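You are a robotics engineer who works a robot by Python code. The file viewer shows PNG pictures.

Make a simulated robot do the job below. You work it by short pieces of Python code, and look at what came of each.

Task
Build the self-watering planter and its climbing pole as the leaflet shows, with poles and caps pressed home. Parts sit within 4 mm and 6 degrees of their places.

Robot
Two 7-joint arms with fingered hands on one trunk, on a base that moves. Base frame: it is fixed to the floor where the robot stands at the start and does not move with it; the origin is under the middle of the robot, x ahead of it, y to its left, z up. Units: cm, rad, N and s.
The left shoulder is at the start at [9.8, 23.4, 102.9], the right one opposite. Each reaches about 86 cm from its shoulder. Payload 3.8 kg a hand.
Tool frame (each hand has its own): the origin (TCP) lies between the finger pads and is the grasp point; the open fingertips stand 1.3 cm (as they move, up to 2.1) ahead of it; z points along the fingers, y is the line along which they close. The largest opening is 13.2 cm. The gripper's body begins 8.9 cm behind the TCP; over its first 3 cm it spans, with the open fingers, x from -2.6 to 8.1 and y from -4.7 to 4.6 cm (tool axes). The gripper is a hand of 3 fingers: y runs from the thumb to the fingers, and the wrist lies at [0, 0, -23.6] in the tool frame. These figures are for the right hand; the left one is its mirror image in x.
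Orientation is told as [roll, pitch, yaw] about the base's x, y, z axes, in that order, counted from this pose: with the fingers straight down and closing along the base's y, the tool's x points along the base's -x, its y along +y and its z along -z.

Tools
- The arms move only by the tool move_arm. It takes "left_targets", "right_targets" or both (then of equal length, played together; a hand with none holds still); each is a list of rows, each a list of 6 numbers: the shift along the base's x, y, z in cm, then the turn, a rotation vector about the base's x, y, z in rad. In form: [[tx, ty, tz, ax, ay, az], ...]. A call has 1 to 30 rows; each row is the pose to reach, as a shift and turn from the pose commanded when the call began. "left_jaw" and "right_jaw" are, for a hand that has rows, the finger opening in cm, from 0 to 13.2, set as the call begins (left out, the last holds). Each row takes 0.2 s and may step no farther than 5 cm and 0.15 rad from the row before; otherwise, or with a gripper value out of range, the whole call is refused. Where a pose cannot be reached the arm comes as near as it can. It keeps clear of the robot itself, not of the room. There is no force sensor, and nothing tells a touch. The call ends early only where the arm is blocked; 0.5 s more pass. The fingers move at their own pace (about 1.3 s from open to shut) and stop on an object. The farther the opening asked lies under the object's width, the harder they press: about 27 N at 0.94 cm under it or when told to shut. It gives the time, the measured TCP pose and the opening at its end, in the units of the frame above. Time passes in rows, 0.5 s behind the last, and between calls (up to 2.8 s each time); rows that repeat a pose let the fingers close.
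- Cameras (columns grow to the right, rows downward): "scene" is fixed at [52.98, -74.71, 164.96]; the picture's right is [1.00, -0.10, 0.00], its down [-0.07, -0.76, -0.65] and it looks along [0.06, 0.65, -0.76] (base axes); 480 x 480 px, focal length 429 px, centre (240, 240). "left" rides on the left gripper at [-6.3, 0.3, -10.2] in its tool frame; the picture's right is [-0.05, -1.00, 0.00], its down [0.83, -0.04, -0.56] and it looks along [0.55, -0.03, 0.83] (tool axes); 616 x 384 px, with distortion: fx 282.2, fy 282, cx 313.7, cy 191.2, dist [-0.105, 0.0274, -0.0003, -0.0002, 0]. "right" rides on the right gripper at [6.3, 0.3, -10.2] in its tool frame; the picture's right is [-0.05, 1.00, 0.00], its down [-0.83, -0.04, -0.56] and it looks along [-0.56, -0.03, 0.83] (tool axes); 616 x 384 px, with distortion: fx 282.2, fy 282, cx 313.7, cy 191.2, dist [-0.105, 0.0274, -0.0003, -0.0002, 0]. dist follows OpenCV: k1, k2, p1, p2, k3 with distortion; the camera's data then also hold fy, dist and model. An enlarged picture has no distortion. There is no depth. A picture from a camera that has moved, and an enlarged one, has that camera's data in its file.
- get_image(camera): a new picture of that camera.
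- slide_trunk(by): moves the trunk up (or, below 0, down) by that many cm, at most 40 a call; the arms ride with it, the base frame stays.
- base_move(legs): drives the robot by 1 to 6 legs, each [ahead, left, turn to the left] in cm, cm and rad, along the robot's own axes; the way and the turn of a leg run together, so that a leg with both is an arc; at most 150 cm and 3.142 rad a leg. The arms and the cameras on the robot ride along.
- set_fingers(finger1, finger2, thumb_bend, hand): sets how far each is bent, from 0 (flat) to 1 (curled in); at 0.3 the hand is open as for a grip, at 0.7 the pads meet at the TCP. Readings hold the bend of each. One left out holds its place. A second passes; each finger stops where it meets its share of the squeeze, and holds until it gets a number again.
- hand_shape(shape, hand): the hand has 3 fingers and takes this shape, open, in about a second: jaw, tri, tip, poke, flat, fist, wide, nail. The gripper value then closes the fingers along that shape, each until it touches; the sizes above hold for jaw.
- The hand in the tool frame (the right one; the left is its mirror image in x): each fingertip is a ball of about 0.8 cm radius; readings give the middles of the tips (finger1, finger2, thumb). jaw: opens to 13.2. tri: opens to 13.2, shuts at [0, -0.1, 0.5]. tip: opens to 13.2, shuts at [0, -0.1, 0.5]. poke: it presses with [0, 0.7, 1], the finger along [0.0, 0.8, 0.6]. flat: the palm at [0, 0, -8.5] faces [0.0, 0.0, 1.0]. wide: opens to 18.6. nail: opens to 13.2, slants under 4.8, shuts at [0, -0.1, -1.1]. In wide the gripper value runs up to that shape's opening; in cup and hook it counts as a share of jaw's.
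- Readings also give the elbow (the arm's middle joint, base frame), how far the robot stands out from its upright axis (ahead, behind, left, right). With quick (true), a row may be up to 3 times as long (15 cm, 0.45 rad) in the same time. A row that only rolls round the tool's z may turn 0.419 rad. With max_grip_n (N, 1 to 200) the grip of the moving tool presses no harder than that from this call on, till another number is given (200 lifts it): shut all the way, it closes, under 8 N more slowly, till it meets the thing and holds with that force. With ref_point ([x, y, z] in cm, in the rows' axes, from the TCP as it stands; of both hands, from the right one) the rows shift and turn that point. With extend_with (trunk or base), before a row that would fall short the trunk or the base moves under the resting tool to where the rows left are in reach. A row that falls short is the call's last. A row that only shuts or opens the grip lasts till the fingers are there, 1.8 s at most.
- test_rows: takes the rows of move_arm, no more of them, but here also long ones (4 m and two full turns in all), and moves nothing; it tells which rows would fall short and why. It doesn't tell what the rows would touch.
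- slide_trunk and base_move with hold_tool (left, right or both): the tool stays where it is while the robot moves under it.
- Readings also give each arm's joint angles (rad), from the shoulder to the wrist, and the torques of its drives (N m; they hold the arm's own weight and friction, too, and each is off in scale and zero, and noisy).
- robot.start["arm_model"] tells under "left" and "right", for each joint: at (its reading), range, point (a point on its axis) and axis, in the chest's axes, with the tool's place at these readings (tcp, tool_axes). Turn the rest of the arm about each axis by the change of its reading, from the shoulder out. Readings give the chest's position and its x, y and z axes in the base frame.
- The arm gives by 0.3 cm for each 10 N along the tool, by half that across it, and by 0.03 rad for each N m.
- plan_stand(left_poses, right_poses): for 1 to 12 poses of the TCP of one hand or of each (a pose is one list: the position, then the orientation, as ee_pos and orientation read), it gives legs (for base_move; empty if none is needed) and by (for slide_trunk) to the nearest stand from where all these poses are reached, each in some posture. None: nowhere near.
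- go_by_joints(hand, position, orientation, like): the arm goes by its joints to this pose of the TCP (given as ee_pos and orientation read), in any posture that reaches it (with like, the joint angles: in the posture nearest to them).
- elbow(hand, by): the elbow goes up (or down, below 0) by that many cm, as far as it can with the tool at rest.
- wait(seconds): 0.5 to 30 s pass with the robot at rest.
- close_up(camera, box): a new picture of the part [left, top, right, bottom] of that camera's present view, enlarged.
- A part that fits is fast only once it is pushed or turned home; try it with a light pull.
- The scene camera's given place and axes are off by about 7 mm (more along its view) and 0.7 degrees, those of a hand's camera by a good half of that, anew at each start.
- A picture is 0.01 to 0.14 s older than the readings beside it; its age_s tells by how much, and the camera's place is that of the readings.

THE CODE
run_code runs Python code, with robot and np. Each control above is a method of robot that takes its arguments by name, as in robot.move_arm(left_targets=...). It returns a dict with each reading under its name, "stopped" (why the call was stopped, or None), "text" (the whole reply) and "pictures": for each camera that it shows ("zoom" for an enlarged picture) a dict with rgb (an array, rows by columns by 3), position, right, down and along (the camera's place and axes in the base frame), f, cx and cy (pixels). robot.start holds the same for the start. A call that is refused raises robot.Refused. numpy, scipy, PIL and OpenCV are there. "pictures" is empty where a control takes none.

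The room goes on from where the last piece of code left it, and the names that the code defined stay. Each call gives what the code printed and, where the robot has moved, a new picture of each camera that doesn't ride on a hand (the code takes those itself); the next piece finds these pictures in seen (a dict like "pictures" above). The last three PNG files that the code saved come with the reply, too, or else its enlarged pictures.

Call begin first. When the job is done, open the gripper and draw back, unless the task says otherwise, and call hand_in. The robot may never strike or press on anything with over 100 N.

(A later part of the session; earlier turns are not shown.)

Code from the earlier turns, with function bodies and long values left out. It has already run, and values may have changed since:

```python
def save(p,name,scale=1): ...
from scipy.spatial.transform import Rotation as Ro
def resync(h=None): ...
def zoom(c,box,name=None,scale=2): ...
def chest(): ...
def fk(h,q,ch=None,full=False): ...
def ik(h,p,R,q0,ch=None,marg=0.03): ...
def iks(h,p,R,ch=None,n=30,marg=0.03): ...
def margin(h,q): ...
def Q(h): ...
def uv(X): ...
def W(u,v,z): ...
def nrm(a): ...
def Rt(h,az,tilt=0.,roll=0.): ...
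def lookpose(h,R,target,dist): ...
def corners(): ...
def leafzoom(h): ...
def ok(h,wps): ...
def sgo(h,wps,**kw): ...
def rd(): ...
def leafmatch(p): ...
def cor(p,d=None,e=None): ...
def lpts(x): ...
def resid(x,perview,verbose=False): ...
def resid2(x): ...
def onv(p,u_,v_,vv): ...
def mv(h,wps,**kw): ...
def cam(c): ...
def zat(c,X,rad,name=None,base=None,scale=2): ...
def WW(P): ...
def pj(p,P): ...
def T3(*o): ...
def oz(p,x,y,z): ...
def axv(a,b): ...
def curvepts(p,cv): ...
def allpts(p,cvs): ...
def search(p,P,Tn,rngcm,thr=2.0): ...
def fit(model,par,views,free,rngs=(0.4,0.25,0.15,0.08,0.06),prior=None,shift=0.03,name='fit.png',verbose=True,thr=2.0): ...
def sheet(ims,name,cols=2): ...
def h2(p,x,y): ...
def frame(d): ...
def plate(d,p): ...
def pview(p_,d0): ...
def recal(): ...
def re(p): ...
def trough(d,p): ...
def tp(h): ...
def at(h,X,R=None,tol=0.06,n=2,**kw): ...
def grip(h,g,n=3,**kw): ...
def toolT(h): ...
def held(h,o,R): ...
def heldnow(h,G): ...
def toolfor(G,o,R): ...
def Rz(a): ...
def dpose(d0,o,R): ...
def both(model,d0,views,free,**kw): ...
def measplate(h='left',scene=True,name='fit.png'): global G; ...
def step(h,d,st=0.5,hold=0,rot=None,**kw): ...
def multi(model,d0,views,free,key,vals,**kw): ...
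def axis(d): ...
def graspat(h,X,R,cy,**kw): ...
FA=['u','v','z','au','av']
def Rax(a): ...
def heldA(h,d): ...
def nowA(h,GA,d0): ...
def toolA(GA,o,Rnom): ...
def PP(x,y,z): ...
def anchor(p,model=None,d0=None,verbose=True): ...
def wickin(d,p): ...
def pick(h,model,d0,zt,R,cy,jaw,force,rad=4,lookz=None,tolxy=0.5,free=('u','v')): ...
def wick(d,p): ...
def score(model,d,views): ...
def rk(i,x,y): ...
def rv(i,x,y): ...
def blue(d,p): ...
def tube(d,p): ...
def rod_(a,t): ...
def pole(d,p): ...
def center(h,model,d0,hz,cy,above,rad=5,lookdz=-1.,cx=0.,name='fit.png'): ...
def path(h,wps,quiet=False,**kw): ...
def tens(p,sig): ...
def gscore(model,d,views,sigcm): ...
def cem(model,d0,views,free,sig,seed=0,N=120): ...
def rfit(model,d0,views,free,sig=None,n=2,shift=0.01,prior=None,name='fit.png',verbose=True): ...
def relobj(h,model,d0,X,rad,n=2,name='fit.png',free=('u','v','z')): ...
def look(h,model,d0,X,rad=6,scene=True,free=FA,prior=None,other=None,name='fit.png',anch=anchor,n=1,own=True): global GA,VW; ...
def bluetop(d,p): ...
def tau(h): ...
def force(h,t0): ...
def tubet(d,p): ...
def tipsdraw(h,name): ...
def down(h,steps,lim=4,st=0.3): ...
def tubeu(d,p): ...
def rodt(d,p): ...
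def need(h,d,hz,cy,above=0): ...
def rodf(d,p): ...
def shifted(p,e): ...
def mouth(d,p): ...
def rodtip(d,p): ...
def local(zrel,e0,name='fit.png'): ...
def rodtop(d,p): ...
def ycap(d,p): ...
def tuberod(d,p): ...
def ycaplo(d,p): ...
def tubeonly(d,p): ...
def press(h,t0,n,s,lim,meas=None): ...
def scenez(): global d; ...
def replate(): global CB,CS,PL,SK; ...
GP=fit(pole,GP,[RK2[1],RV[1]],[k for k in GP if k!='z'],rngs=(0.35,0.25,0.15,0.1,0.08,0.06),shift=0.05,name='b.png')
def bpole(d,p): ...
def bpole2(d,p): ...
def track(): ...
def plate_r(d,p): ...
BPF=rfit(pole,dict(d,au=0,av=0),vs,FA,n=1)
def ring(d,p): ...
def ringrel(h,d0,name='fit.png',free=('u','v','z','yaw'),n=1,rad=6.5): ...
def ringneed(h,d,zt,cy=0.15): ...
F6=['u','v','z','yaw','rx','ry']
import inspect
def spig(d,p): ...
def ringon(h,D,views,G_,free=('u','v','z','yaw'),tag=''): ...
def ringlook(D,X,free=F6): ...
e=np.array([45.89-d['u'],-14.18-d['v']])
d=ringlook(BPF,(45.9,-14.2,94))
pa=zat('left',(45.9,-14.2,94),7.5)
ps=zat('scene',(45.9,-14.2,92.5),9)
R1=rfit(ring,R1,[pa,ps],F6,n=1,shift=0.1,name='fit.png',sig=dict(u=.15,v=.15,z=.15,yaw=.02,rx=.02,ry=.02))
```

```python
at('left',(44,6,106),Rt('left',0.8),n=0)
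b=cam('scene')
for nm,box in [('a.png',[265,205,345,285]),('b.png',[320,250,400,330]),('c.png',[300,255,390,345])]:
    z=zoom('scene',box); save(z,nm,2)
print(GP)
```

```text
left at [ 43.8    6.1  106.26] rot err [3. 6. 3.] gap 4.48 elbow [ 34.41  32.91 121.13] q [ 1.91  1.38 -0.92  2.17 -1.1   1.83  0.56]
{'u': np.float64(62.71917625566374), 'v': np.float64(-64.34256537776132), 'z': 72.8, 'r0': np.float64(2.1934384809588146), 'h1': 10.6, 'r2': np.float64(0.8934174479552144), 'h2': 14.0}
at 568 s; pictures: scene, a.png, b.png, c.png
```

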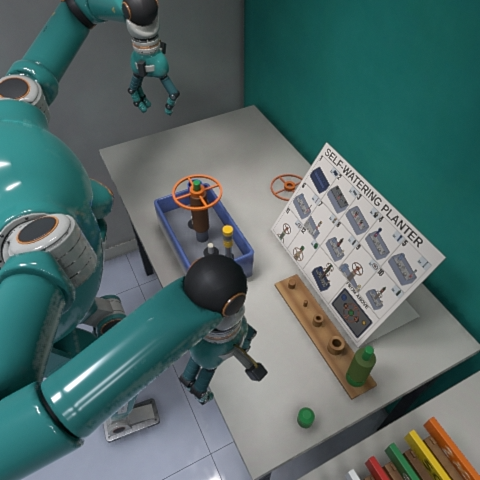

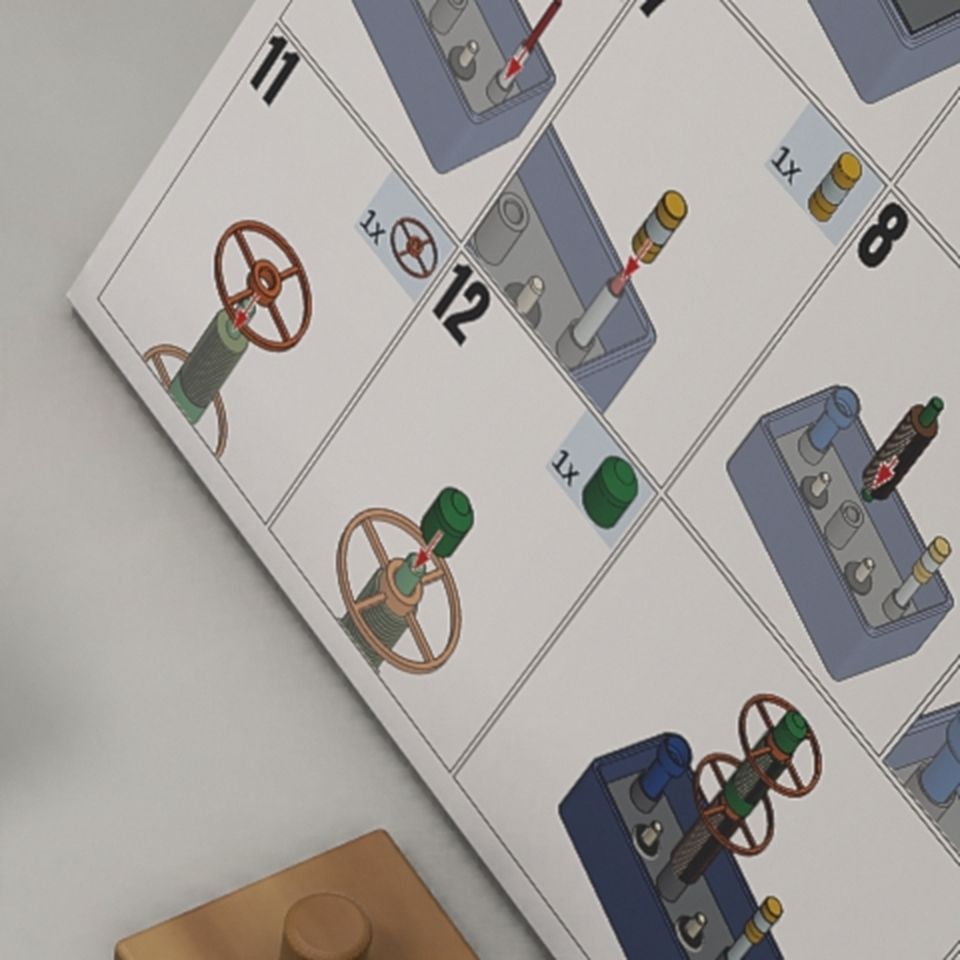

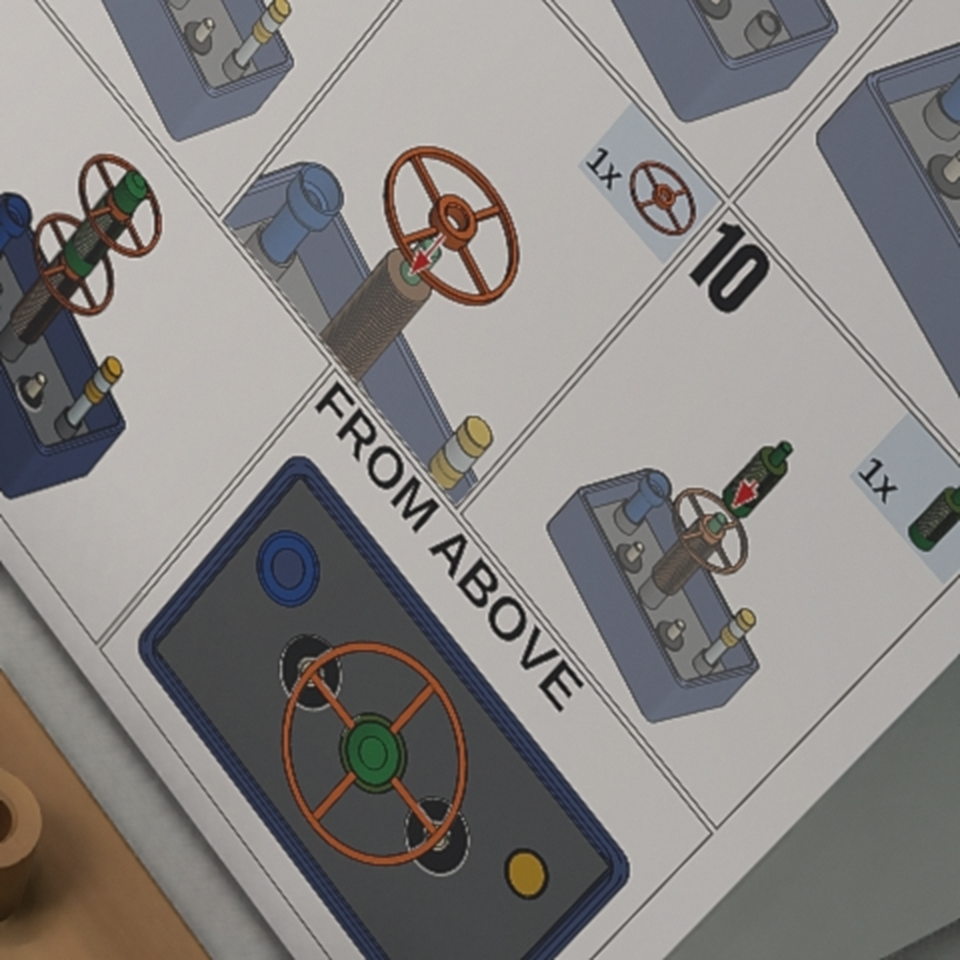

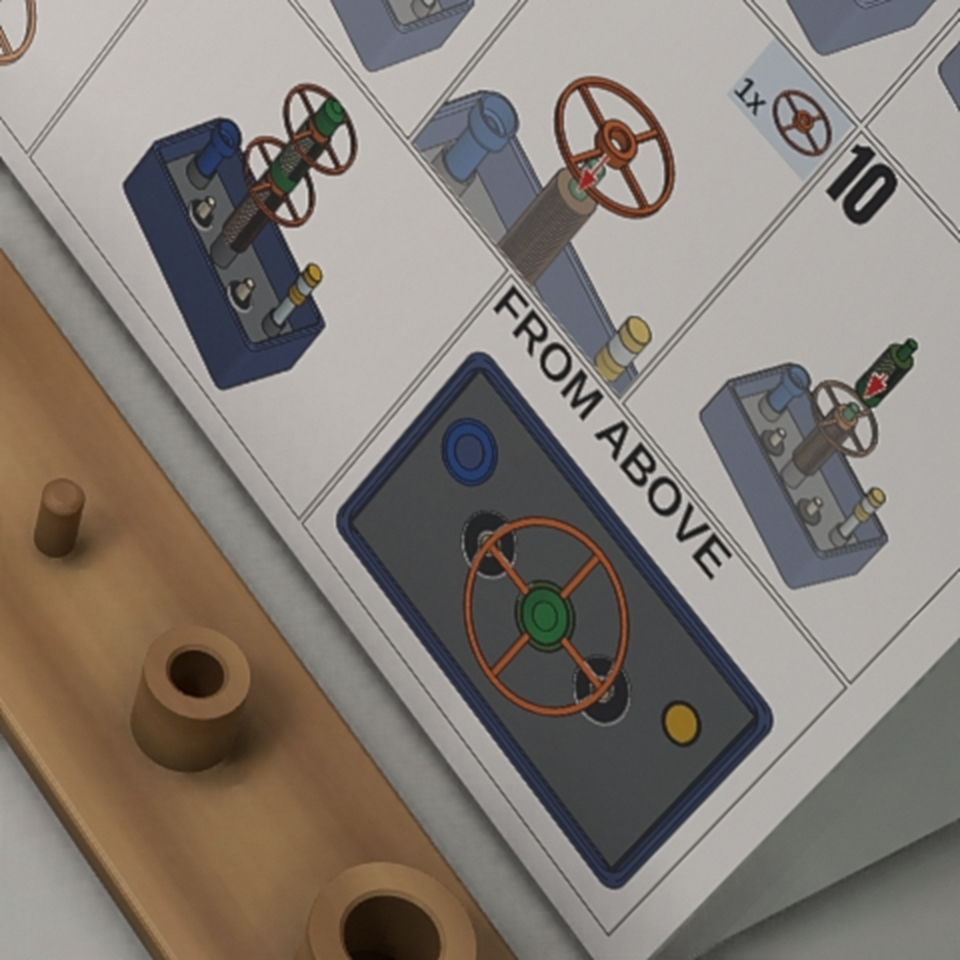

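```python
pr=cam('right'); save(pr,'a.png',2)
ps=zat('scene',(62.7,-64.3,79),11); save(ps,'b.png',2)
GP.update(au=0,av=0)
GP2=rfit(pole,GP,[ps],['u','v'],n=1,shift=0,name='fit.png')
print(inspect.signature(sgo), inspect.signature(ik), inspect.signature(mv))
for az in (-1.57,-2.0,-2.4):
    for X in [(62.7,-64.3,82.5),(62.7,-64.3,92),(45.9,-14.2,104.6),(45.9,-14.2,110)]:
        try: print(az,X,ik('right',W(*X),Rt('right',az)))
        except Exception as e: print(e); break
```

```text
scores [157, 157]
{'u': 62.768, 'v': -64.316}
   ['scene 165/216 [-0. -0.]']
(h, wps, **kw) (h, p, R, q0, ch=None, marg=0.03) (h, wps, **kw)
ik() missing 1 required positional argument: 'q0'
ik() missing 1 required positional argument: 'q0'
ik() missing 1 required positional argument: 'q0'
at 568 s; pictures: a.png, b.png, fit.png
```

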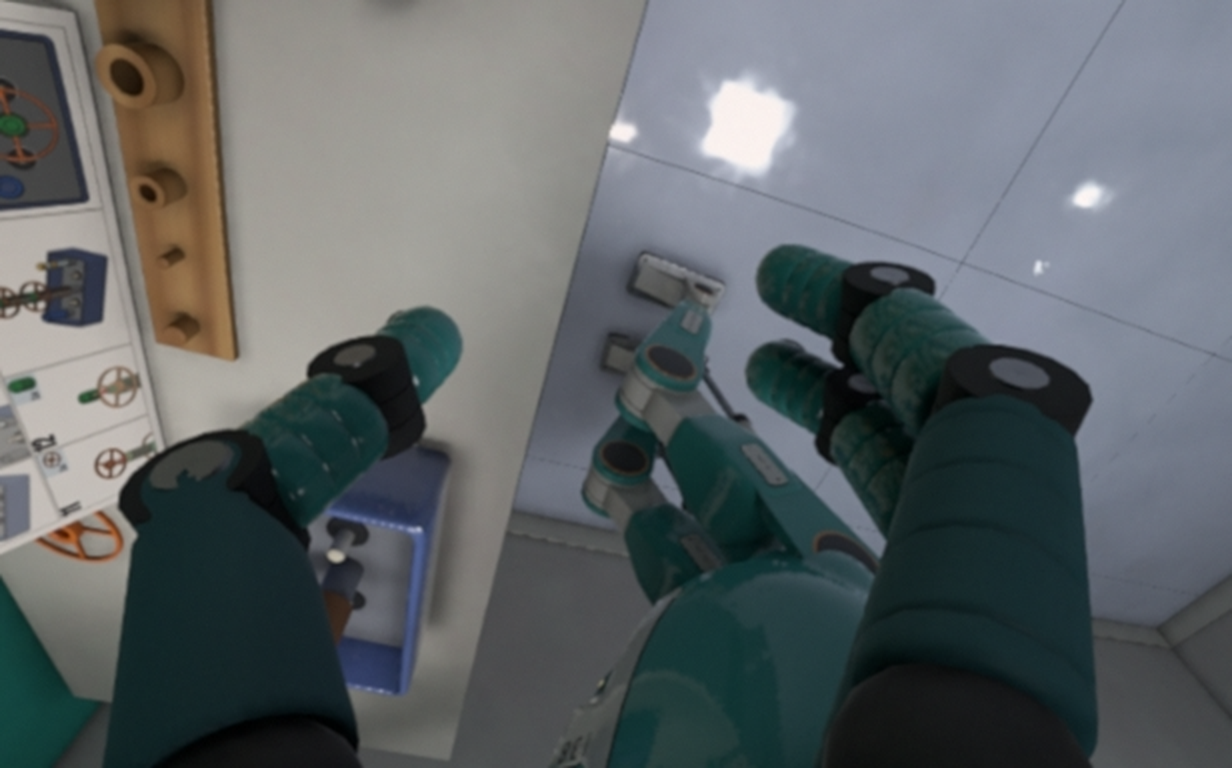

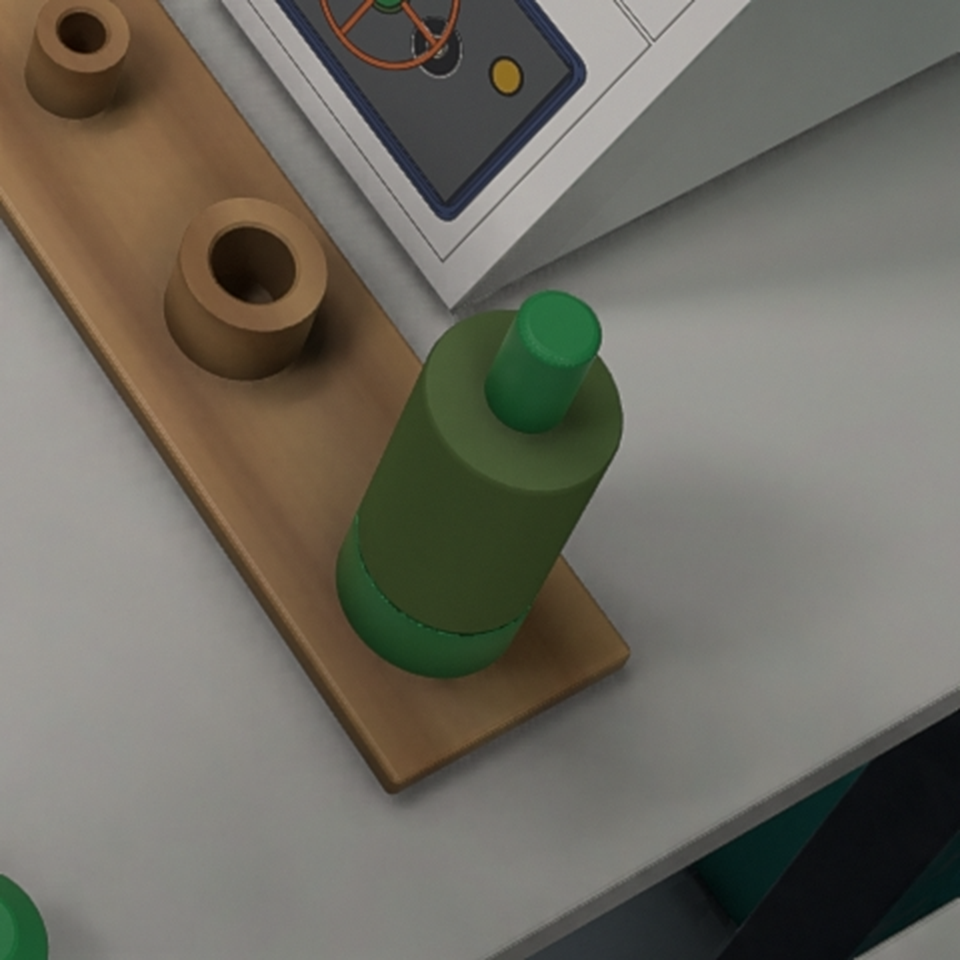

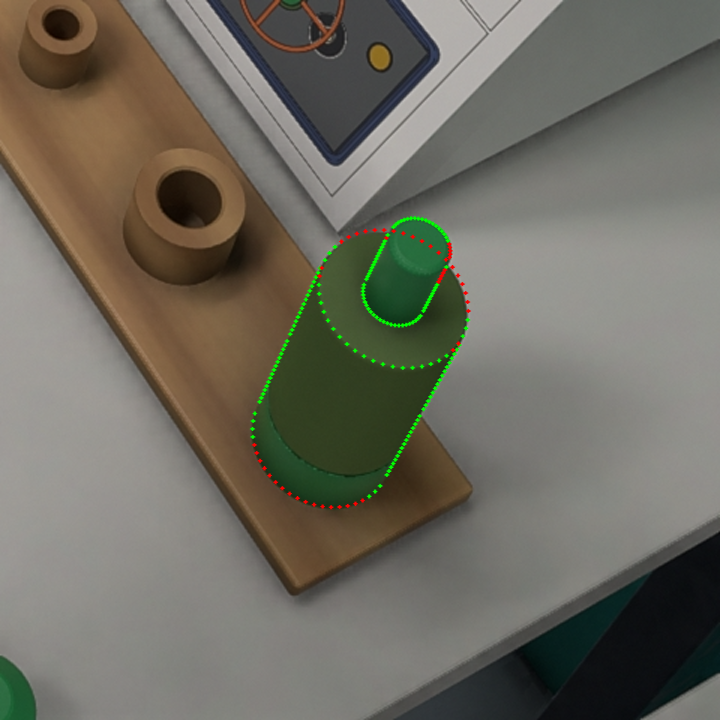

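```python
GP=dict(GP2)
Rp=Rt('right',-np.pi/2)
for X in [(62.7,-64.3,82.5),(62.7,-64.3,92),(45.9,-14.2,104.6),(45.9,-14.2,110)]:
    print(X,ik('right',W(*X),Rp,Q('right')))
at('right',(62.6,-64.3,91),Rp,n=0,jaw=6.2)
d,e=center('right',pole,GP,10.6,0.2,7.0,rad=7,lookdz=-1.5)
```

```text
(62.7, -64.3, 82.5) (array([ 1.72,  1.37, -1.7 ,  1.12, -1.23,  1.22,  0.05]), np.float64(0.0007272231329602752))
(62.7, -64.3, 92) (array([ 1.84,  1.44, -1.58,  1.14, -1.28,  1.44,  0.07]), np.float64(0.00013107470023098717))
(45.9, -14.2, 104.6) (array([ 2.45,  0.81, -1.54,  1.85, -1.03,  1.43,  1.48]), np.float64(4.2421774699442684e-05))
(45.9, -14.2, 110) (array([ 2.54,  0.82, -1.53,  1.75, -0.93,  1.52,  1.42]), np.float64(0.00039311129516719074))
right at [ 62.52 -63.67  90.78] rot err [-2. -1. -3.] gap 6.23 elbow [ 33.02 -63.37 118.62] q [ 1.82  1.44 -1.6   1.17 -1.28  1.4   0.1 ]
scores [160, 160, 73]
{'u': 62.502, 'v': -64.396, 'z': 72.872}
   ['right 165/216 [-0. -0.]']
need [ 0.18 -0.73 -0.31]
at 571 s; pictures: scene, fit.png
```

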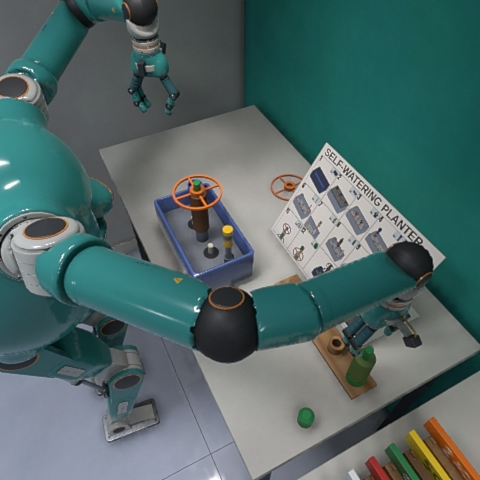

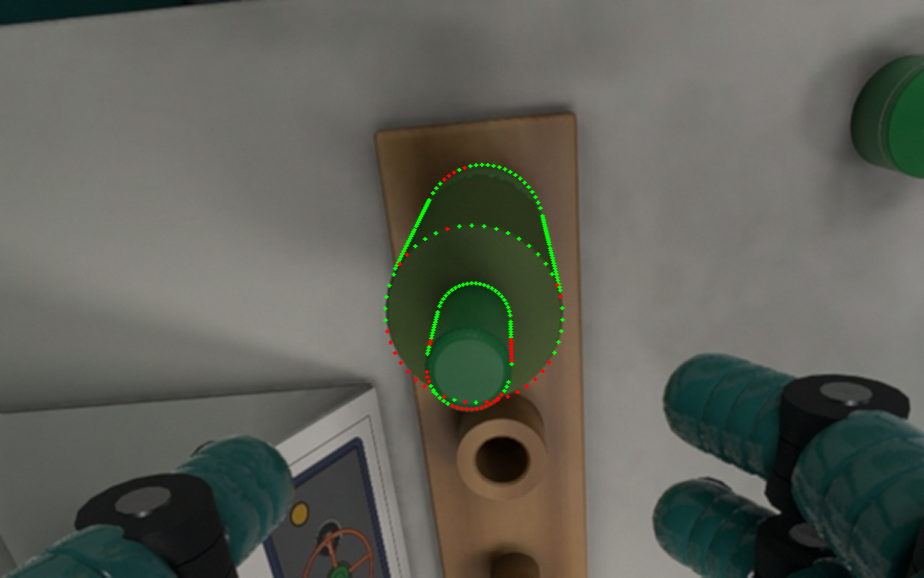

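```python
GP1=dict(d)
step('right',(e[0],e[1],e[2]-5.0),st=1.0)
d,e=center('right',pole,GP1,10.6,0.2,2.0,rad=7,lookdz=-1.5)
step('right',(e[0],e[1],e[2]-2.9),st=0.7)
d,e=center('right',pole,d,10.6,0.2,-0.9,rad=7,lookdz=-1.5)
save(zat('scene',(62.7,-64.3,82),11),'b.png',2)
```

```text
right tcp [ 62.58 -64.63  85.5 ] lag [-0.2   0.4  -0.19] rot [-2.  0. -1.] gap 6.23 tau [12.86, 5.75, 5.62, -2.33, 0.04, 0.14, -0.01]
scores [162, 162, 162]
{'u': 62.519, 'v': -64.412, 'z': 72.864}
   ['right 168/216 [ 0. -0.]']
need [ 0.14  0.22 -0.04]
right tcp [ 62.57 -64.59  82.47] lag [-0.34  0.22 -0.29] rot [-2.  0. -1.] gap 6.23 tau [13.27, 7.36, 5.28, -1.75, 0.01, 0.04, 0.07]
scores [163, 163, 162]
{'u': 62.465, 'v': -64.389, 'z': 73.012}
   ['right 171/216 [ 0. -0.]']
need [0.09 0.2  0.24]
at 576 s; pictures: scene, fit.png, b.png
```

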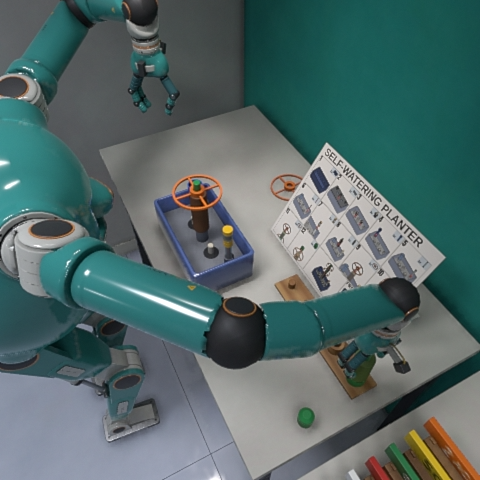

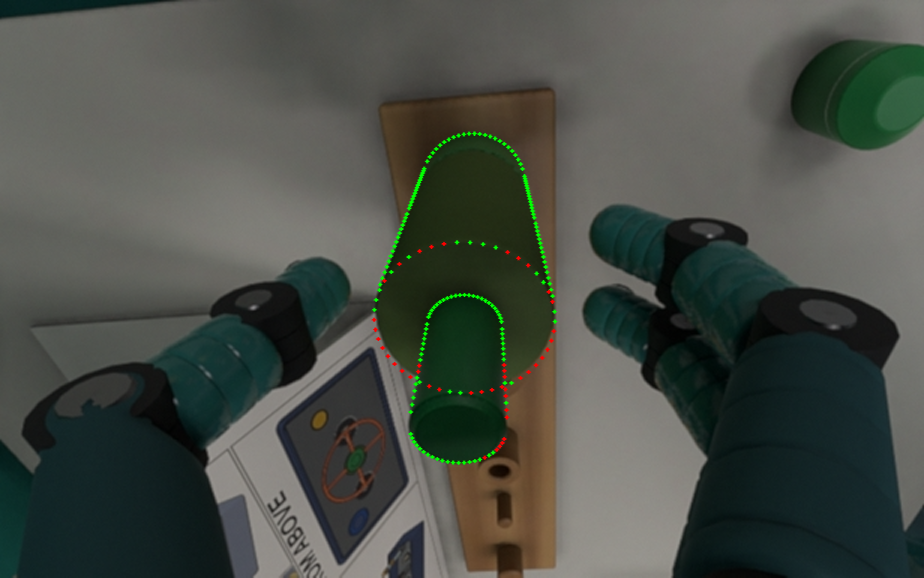

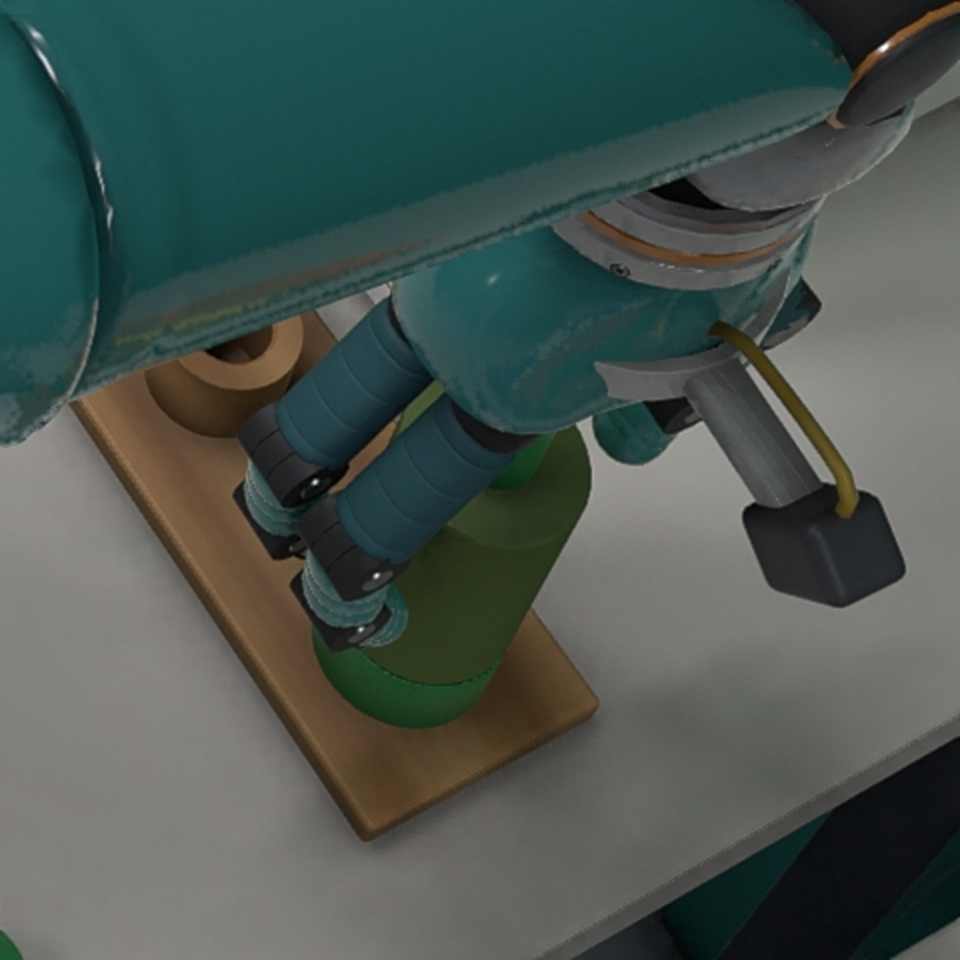

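```python
step('right',(0.09,0.22,0.1),st=0.3)
d,e=center('right',pole,d,10.6,0.2,-0.9,rad=7,lookdz=-1.5)
if abs(e[1])>0.12: 
    step('right',(e[0],e[1],0),st=0.3); d,e=center('right',pole,d,10.6,0.2,-0.9,rad=7,lookdz=-1.5)
t0=tau('right')
grip('right',0,n=10,max_grip_n=5); print(force('right',t0))
grip('right',0,n=5,max_grip_n=200); print(force('right',t0))
z=zat('right',(d['u'],d['v'],d['z']+8),7)
d=rfit(pole,d,[z],FA,n=1,shift=0,sig=dict(u=.1,v=.1,z=.1,au=.01,av=.01))
GA=heldA('right',d); print(GA)
```

```text
right tcp [ 62.63 -64.49  82.61] lag [-0.37  0.11 -0.25] rot [-2.  0. -1.] gap 6.23 tau [12.73, 6.75, 5.33, -1.94, -0.03, 0.07, 0.03]
scores [166, 166, 165]
{'u': 62.516, 'v': -64.348, 'z': 72.969}
   ['right 177/216 [-0. -0.]']
need [0.08 0.14 0.06]
right tcp [ 62.83 -64.21  82.62] lag [-0.26  0.25 -0.24] rot [-2. -1. -3.] gap 6.23 tau [12.57, 6.76, 5.17, -2.13, -0.02, 0.08, -0.01]
scores [160, 160, 160]
{'u': 62.603, 'v': -64.491, 'z': 72.883}
   ['right 165/216 [ 0. -0.]']
need [-0.03 -0.28 -0.04]
gap 3.74 tips [[1.2, 2.62, 0.62], [-1.16, 2.66, 0.57], [-0.02, -2.71, 0.39]] tcp [ 62.82 -64.21  82.6 ] 
[-0.2 -0.5 -0.4]
gap 3.64 tips [[1.2, 2.61, 0.5], [-1.18, 2.66, 0.46], [-0.02, -2.53, 0.27]] tcp [ 62.83 -64.21  82.59] 
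[-0.3 -0.2 -1.1]
scores [168, 168]
{'u': 62.687, 'v': -64.482, 'z': 72.879, 'au': -0.005, 'av': 0.003}
   ['right 173/216 [ 0. -0.]']
(array([0.26, 0.15, 9.71]), array([-0.  ,  0.01, -1.  ]))
at 582 s; pictures: scene, fit.png
```

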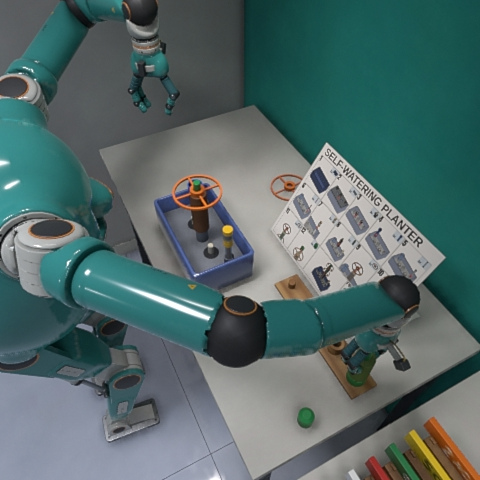

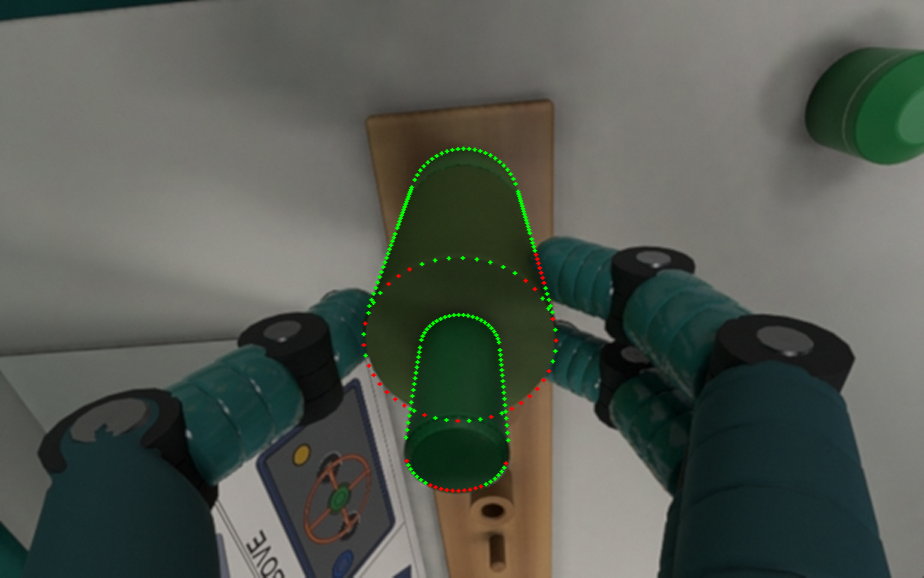

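```python
t0=tau('right')
for s in (0.5,1.0,1.5,3.0):
    step('right',(0,0,s),st=0.5); print(force('right',t0))
d=nowA('right',GA,d)
z=zat('right',(d['u'],d['v'],d['z']+8),7); zs=zat('scene',(d['u'],d['v'],d['z']+3),11)
d=rfit(pole,d,[z],FA,n=1,shift=0,sig=dict(u=.1,v=.1,z=.1,au=.01,av=.01)); GA=heldA('right',d); print(GA); save(zs,'b.png',2)
```

```text
right tcp [ 62.89 -64.2   83.  ] lag [-0.2   0.26 -0.36] rot [-2.  0. -3.] gap 3.64 tau [12.53, 6.47, 5.46, -2.04, 0.02, 0.12, 0.06]
[ 0.4 -0.1  1. ]
right tcp [ 62.89 -64.14  84.25] lag [-0.2   0.31 -0.11] rot [-2.  0. -3.] gap 3.64 tau [13.41, 6.14, 5.25, -2.09, 0.04, 0.06, 0.0]
[ 0.1 -0.3  0.4]
right tcp [ 63.   -64.17  85.76] lag [-0.08  0.28 -0.1 ] rot [-2.  0. -3.] gap 3.64 tau [12.53, 5.88, 5.7, -1.69, 0.02, 0.12, 0.07]
[ 0.2 -0.5  1.3]
right tcp [ 62.92 -64.3   88.67] lag [-0.17  0.15 -0.19] rot [-2.  0. -3.] gap 3.64 tau [12.97, 5.21, 5.47, -2.12, -0.02, 0.1, 0.01]
[-0.  -0.4  1.3]
scores [161, 161]
{'u': 62.744, 'v': -64.496, 'z': 78.907, 'au': -0.005, 'av': 0.002}
   ['right 169/216 [-0. -0.]']
(array([0.18, 0.17, 9.76]), array([ 0.  ,  0.01, -1.  ]))
at 589 s; pictures: scene, fit.png, b.png
```

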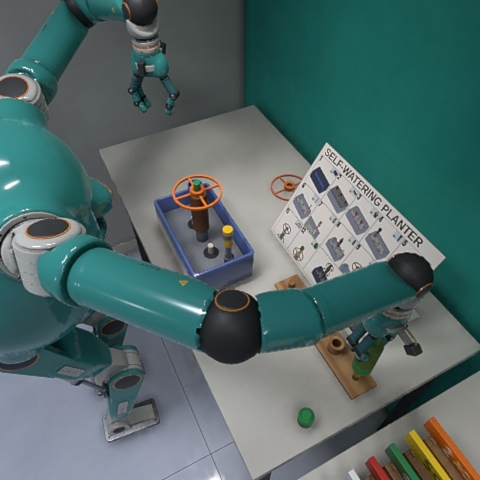

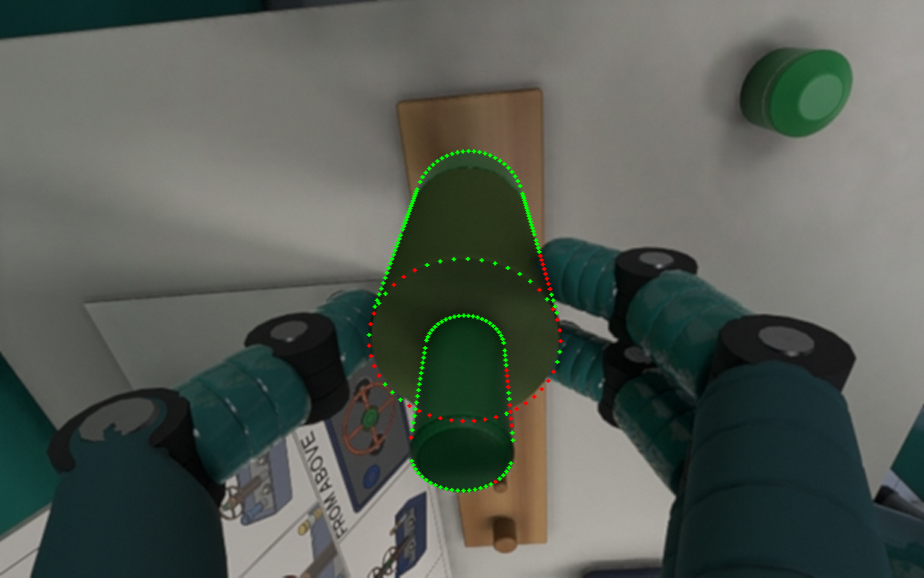

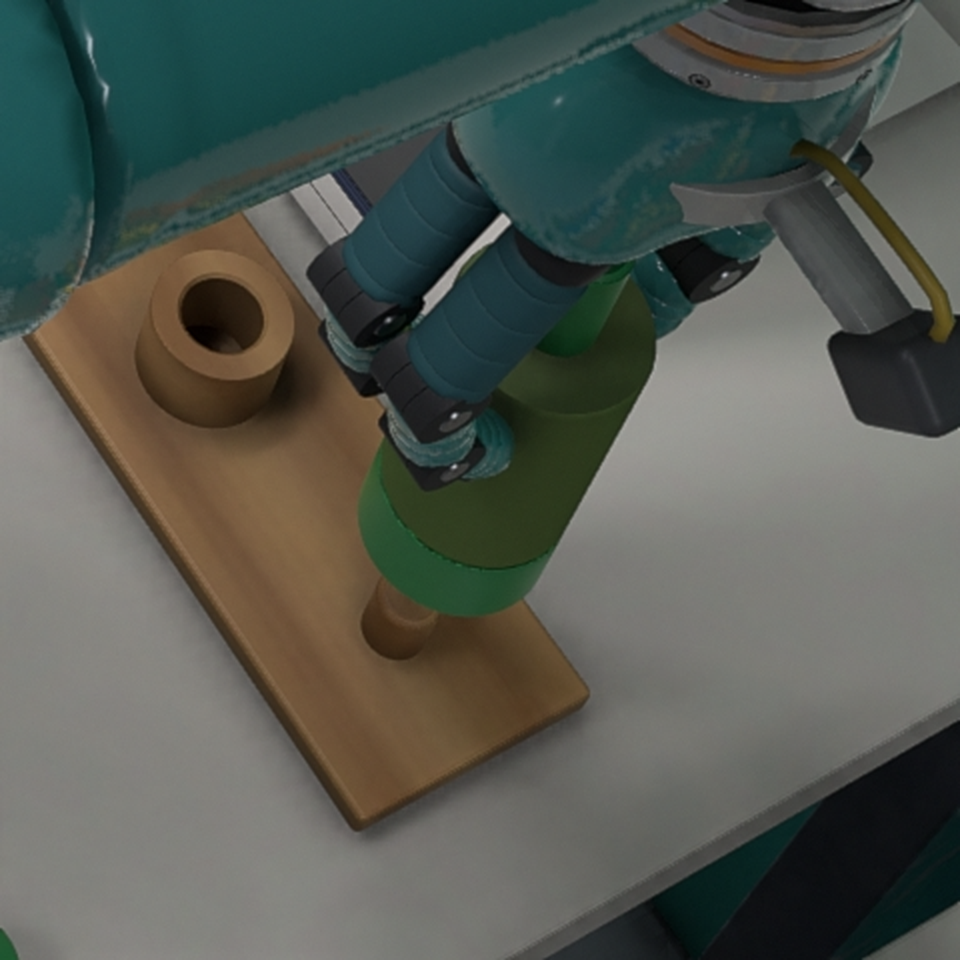

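```python
resync('right')
ok=mv('right',[(W(56,-63,94),Rp),(W(50,-55,108),Rp),(W(46.5,-35,110.5),Rp)])
X,Rr=toolA(GA,np.array([45.87,-14.18,100.0]),Rp); print(X, uv(Ro.from_matrix(Rr@Rp.T).as_rotvec()))
at('right',X,Rr,n=0)
pr=zat('right',(45.9,-14.2,97),9); ps=zat('scene',(45.9,-14.2,100),11); pl=cam('left')
save(pr,'a.png',2); save(ps,'b.png',2); save(pl,'c.png',2)
```

```text
right pos [ 55.36 -16.98 110.64] ori [0.0, 0.002, 1.92] err [-0.32 -0.05  0.14] [-0.002, -0.001, -0.001] gap 3.64 q [ 2.31  1.41 -1.35  2.01 -1.02  1.74  1.16] t 592.8
[ 46.09 -14.   109.76] [-0.    0.01  0.  ]
Traceback (most recent call last):
  File "code134", line 4, in <module>
    at('right',X,Rr,n=0)
    ~~^^^^^^^^^^^^^^^^^^
  File "code30", line 9, in at
    if not sgo(h,[(W(*X),R)],quiet=True,**kw): return False
           ~~~^^^^^^^^^^^^^^^^^^^^^^^^^^^^^^^
  File "code13", line 11, in sgo
    if ok(h,wps): path(h,wps,**kw); return True
       ~~^^^^^^^
TypeError: 'bool' object is not callable
at 593 s; pictures: scene
```

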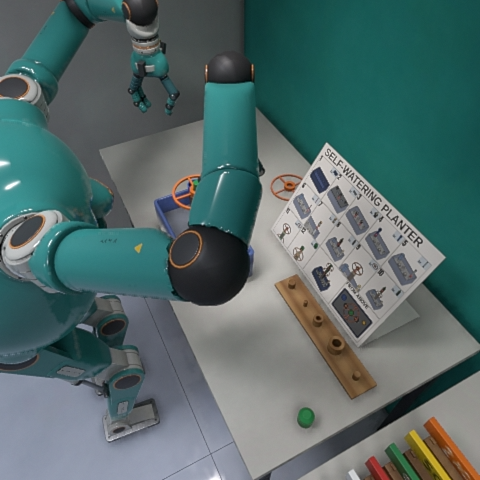

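```python
import linecache
src=''.join(linecache.getlines('code13'))
exec(src[:src.index('def sgo')],globals())
print(tp('right'))
at('right',X,Rr,n=0)
pr=zat('right',(45.9,-14.2,97),9); ps=zat('scene',(45.9,-14.2,100),11); pl=cam('left')
save(pr,'a.png',2); save(ps,'b.png',2); save(pl,'c.png',2)
```

```text
[ 46.18 -34.93 110.64]
right at [ 46.3  -13.69 109.7 ] rot err [ 1.  2. -1.] gap 3.64 elbow [ 40.97 -42.89 130.71] q [ 2.42  0.79 -1.38  1.72 -1.02  1.61  1.47]
at 595 s; pictures: scene, a.png, b.png, c.png
```

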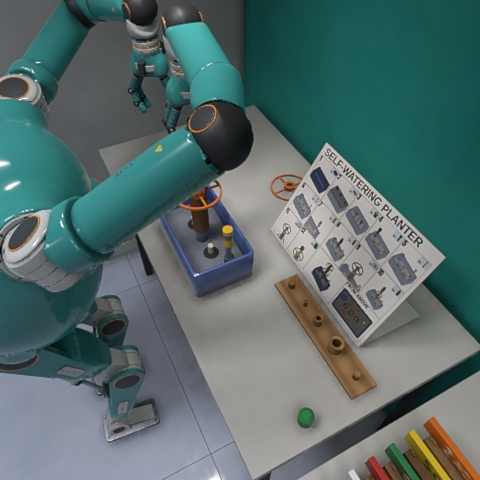

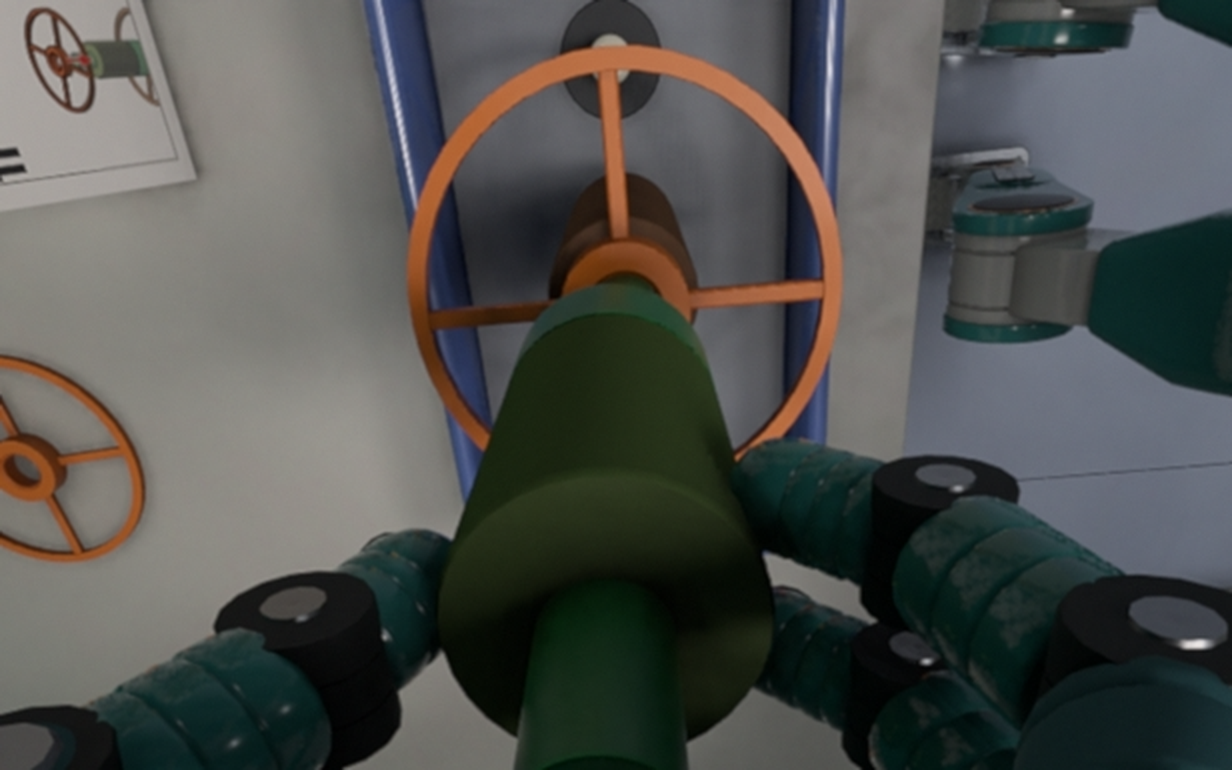

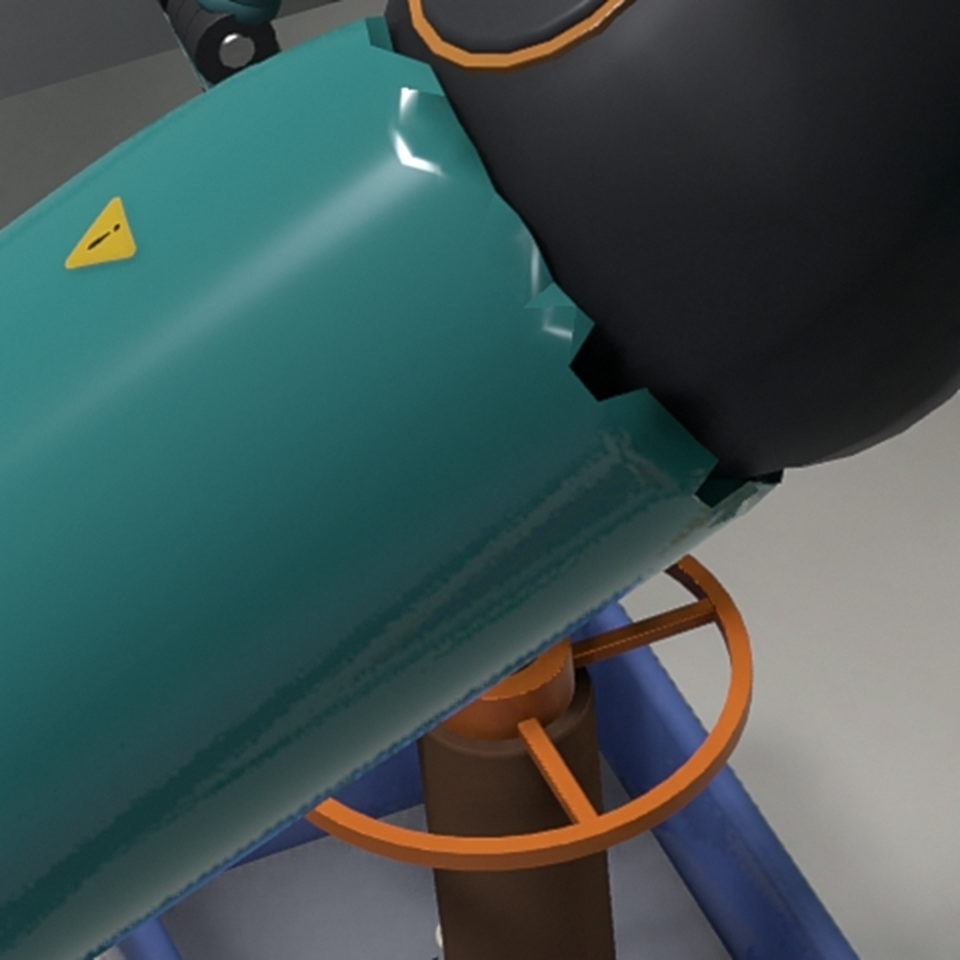

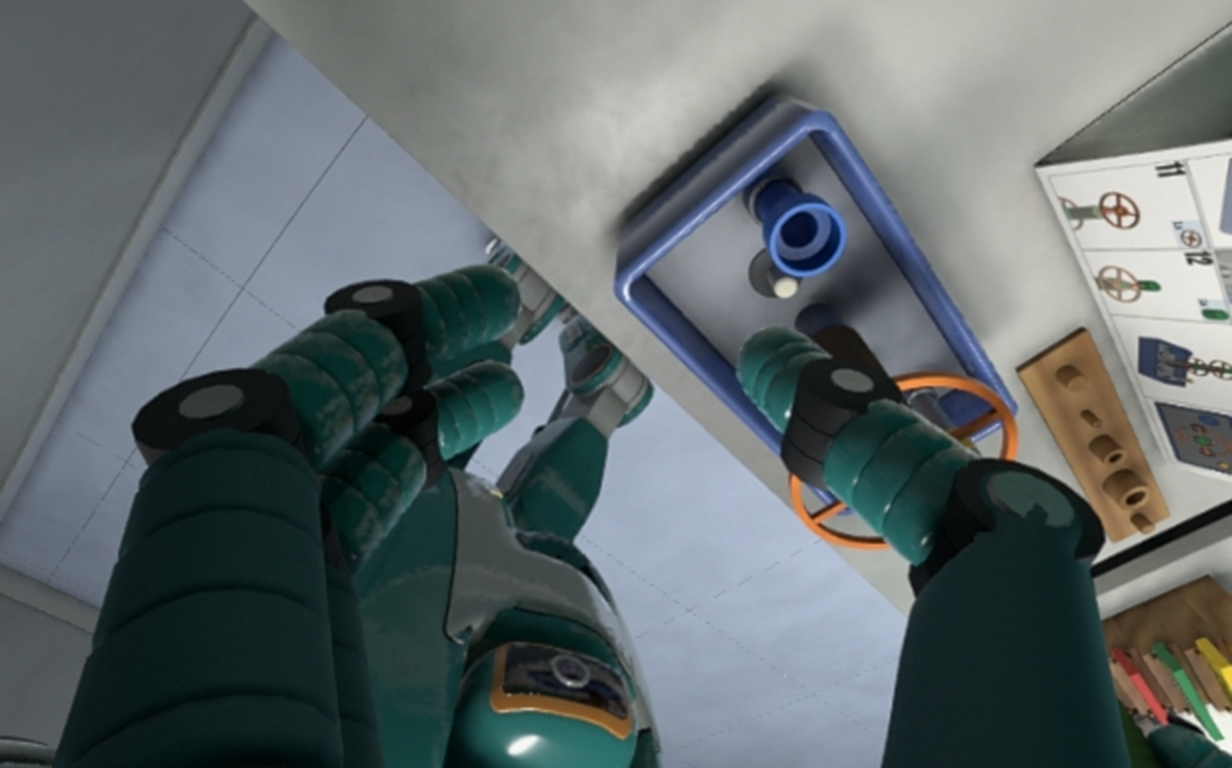

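```python
RL=Rt('left',0.5,-0.5)
P=lookpose('left',RL,W(45.9,-14.2,98),32); print(uv(P), uv(P-23.6*RL[:,2]))
print(ik('left',P,RL,Q('left')))
RL2=Rt('left',0.9,-0.5)
P2=lookpose('left',RL2,W(45.9,-14.2,98),32); print(uv(P2), uv(P2-23.6*RL2[:,2]))
print(ik('left',P2,RL2,Q('left')))
print(robot.start['arm_model']['left'].keys() if isinstance(robot.start['arm_model']['left'],dict) else '')
am=robot.start['arm_model']['left']
print(am if len(str(am))<1500 else str(am)[:1500])
```

```text
[ 61.38  -5.08 106.97] [ 71.31   0.35 127.68]
(array([ 2.12,  0.7 , -1.35,  0.78, -0.93,  1.98, -0.36]), np.float64(0.00017190040307302936))
[ 56.6    0.23 106.97] [ 63.64   9.09 127.68]
(array([ 1.83,  1.05, -0.94,  1.38, -1.01,  1.84,  0.25]), np.float64(2.9217736036926843e-05))
dict_keys(['at', 'range', 'point', 'axis', 'slides', 'tcp', 'tool_axes'])
{'at': [1.98287, 1.46835, -0.64542, 2.15217, -0.99641, 2.00992, -0.23073], 'range': [[-1.15192, 2.96706], [-0.40143, 2.56563], [-2.56563, 2.56563], [0.03491, 2.51327], [-2.86234, 2.86234], [-2.00713, 2.00713], [-3.00197, 3.00197]], 'point': [[2.0, 17.39, 0.0], [3.87, 23.45, 2.73], [7.34, 31.5, 6.81], [15.99, 48.79, 18.82], [16.8, 41.64, 25.72], [15.98, 23.81, 35.26], [18.8, 23.81, 30.54]], 'axis': [[0.0, -0.9553, -0.2955], [-0.4005, -0.2708, 0.8754], [-0.3589, -0.8326, -0.4218], [0.9144, -0.2231, -0.3378], [0.0407, 0.8809, -0.4716], [0.8349, 0.2293, 0.5003], [-0.5141, 0.0003, 0.8578]], 'slides': [False, False, False, False, False, False, False], 'tcp': [28.13, 23.8, 14.99], 'tool_axes': [[-0.8578, -0.0007, -0.5141], [-0.0004, 1.0, -0.0006], [0.5141, -0.0003, -0.8578]]}
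at 595 s; pictures: none, as the robot has not moved
```

```python
RL=Rt('left',0.75,-0.5)
P=lookpose('left',RL,W(45.9,-14.2,98.5),32); print(uv(P))
at('left',uv(P),RL,n=0,jaw=11)
pl=zat('left',(45.9,-14.2,98),9); save(pl,'a.png',2)
pr=zat('right',(45.9,-14.2,97),9)
def ringanch(p,D=None,name=None):
    D=R1 if D is None else D
    d=fit(ring,D,[p],['u','v','z'],rngs=(0.45,0.3,0.2,0.12,0.08,0.06),shift=0,thr=1.5,name=name,verbose=False)
    e=np.array([d[k]-D[k] for k in 'uvz']); q=dict(p); q['position']=p['position']-W(*e)
    P,Tn=allpts(q,ring(D,q)); e2,n,g,sc=search(q,P,Tn,0.06,1.0); k=(g&(abs(((pj(q,P)-e2)*n).sum(1))/sc<0.025)).sum()
    print('ring anchor',p['cam'],e,'inl',k,'/',g.sum()); return q
R1.update(u=45.87,v=-14.17,z=93.51)
ql=ringanch(pl,name='p0.png'); qr=ringanch(pr,name='p1.png')
```

```text
[ 58.64  -1.53 107.47]
left at [ 59.    -1.53 107.22] rot err [-6. -3.  4.] gap 10.74 elbow [ 43.32  21.92 119.36] q [ 1.97  0.95 -1.11  1.16 -0.98  1.88  0.02]
ring anchor left [-0.17 -0.01  0.18] inl 242 / 300
ring anchor right [-0.19 -0.08 -0.09] inl 178 / 236
at 597 s; pictures: scene, a.png, p0.png, p1.png
```

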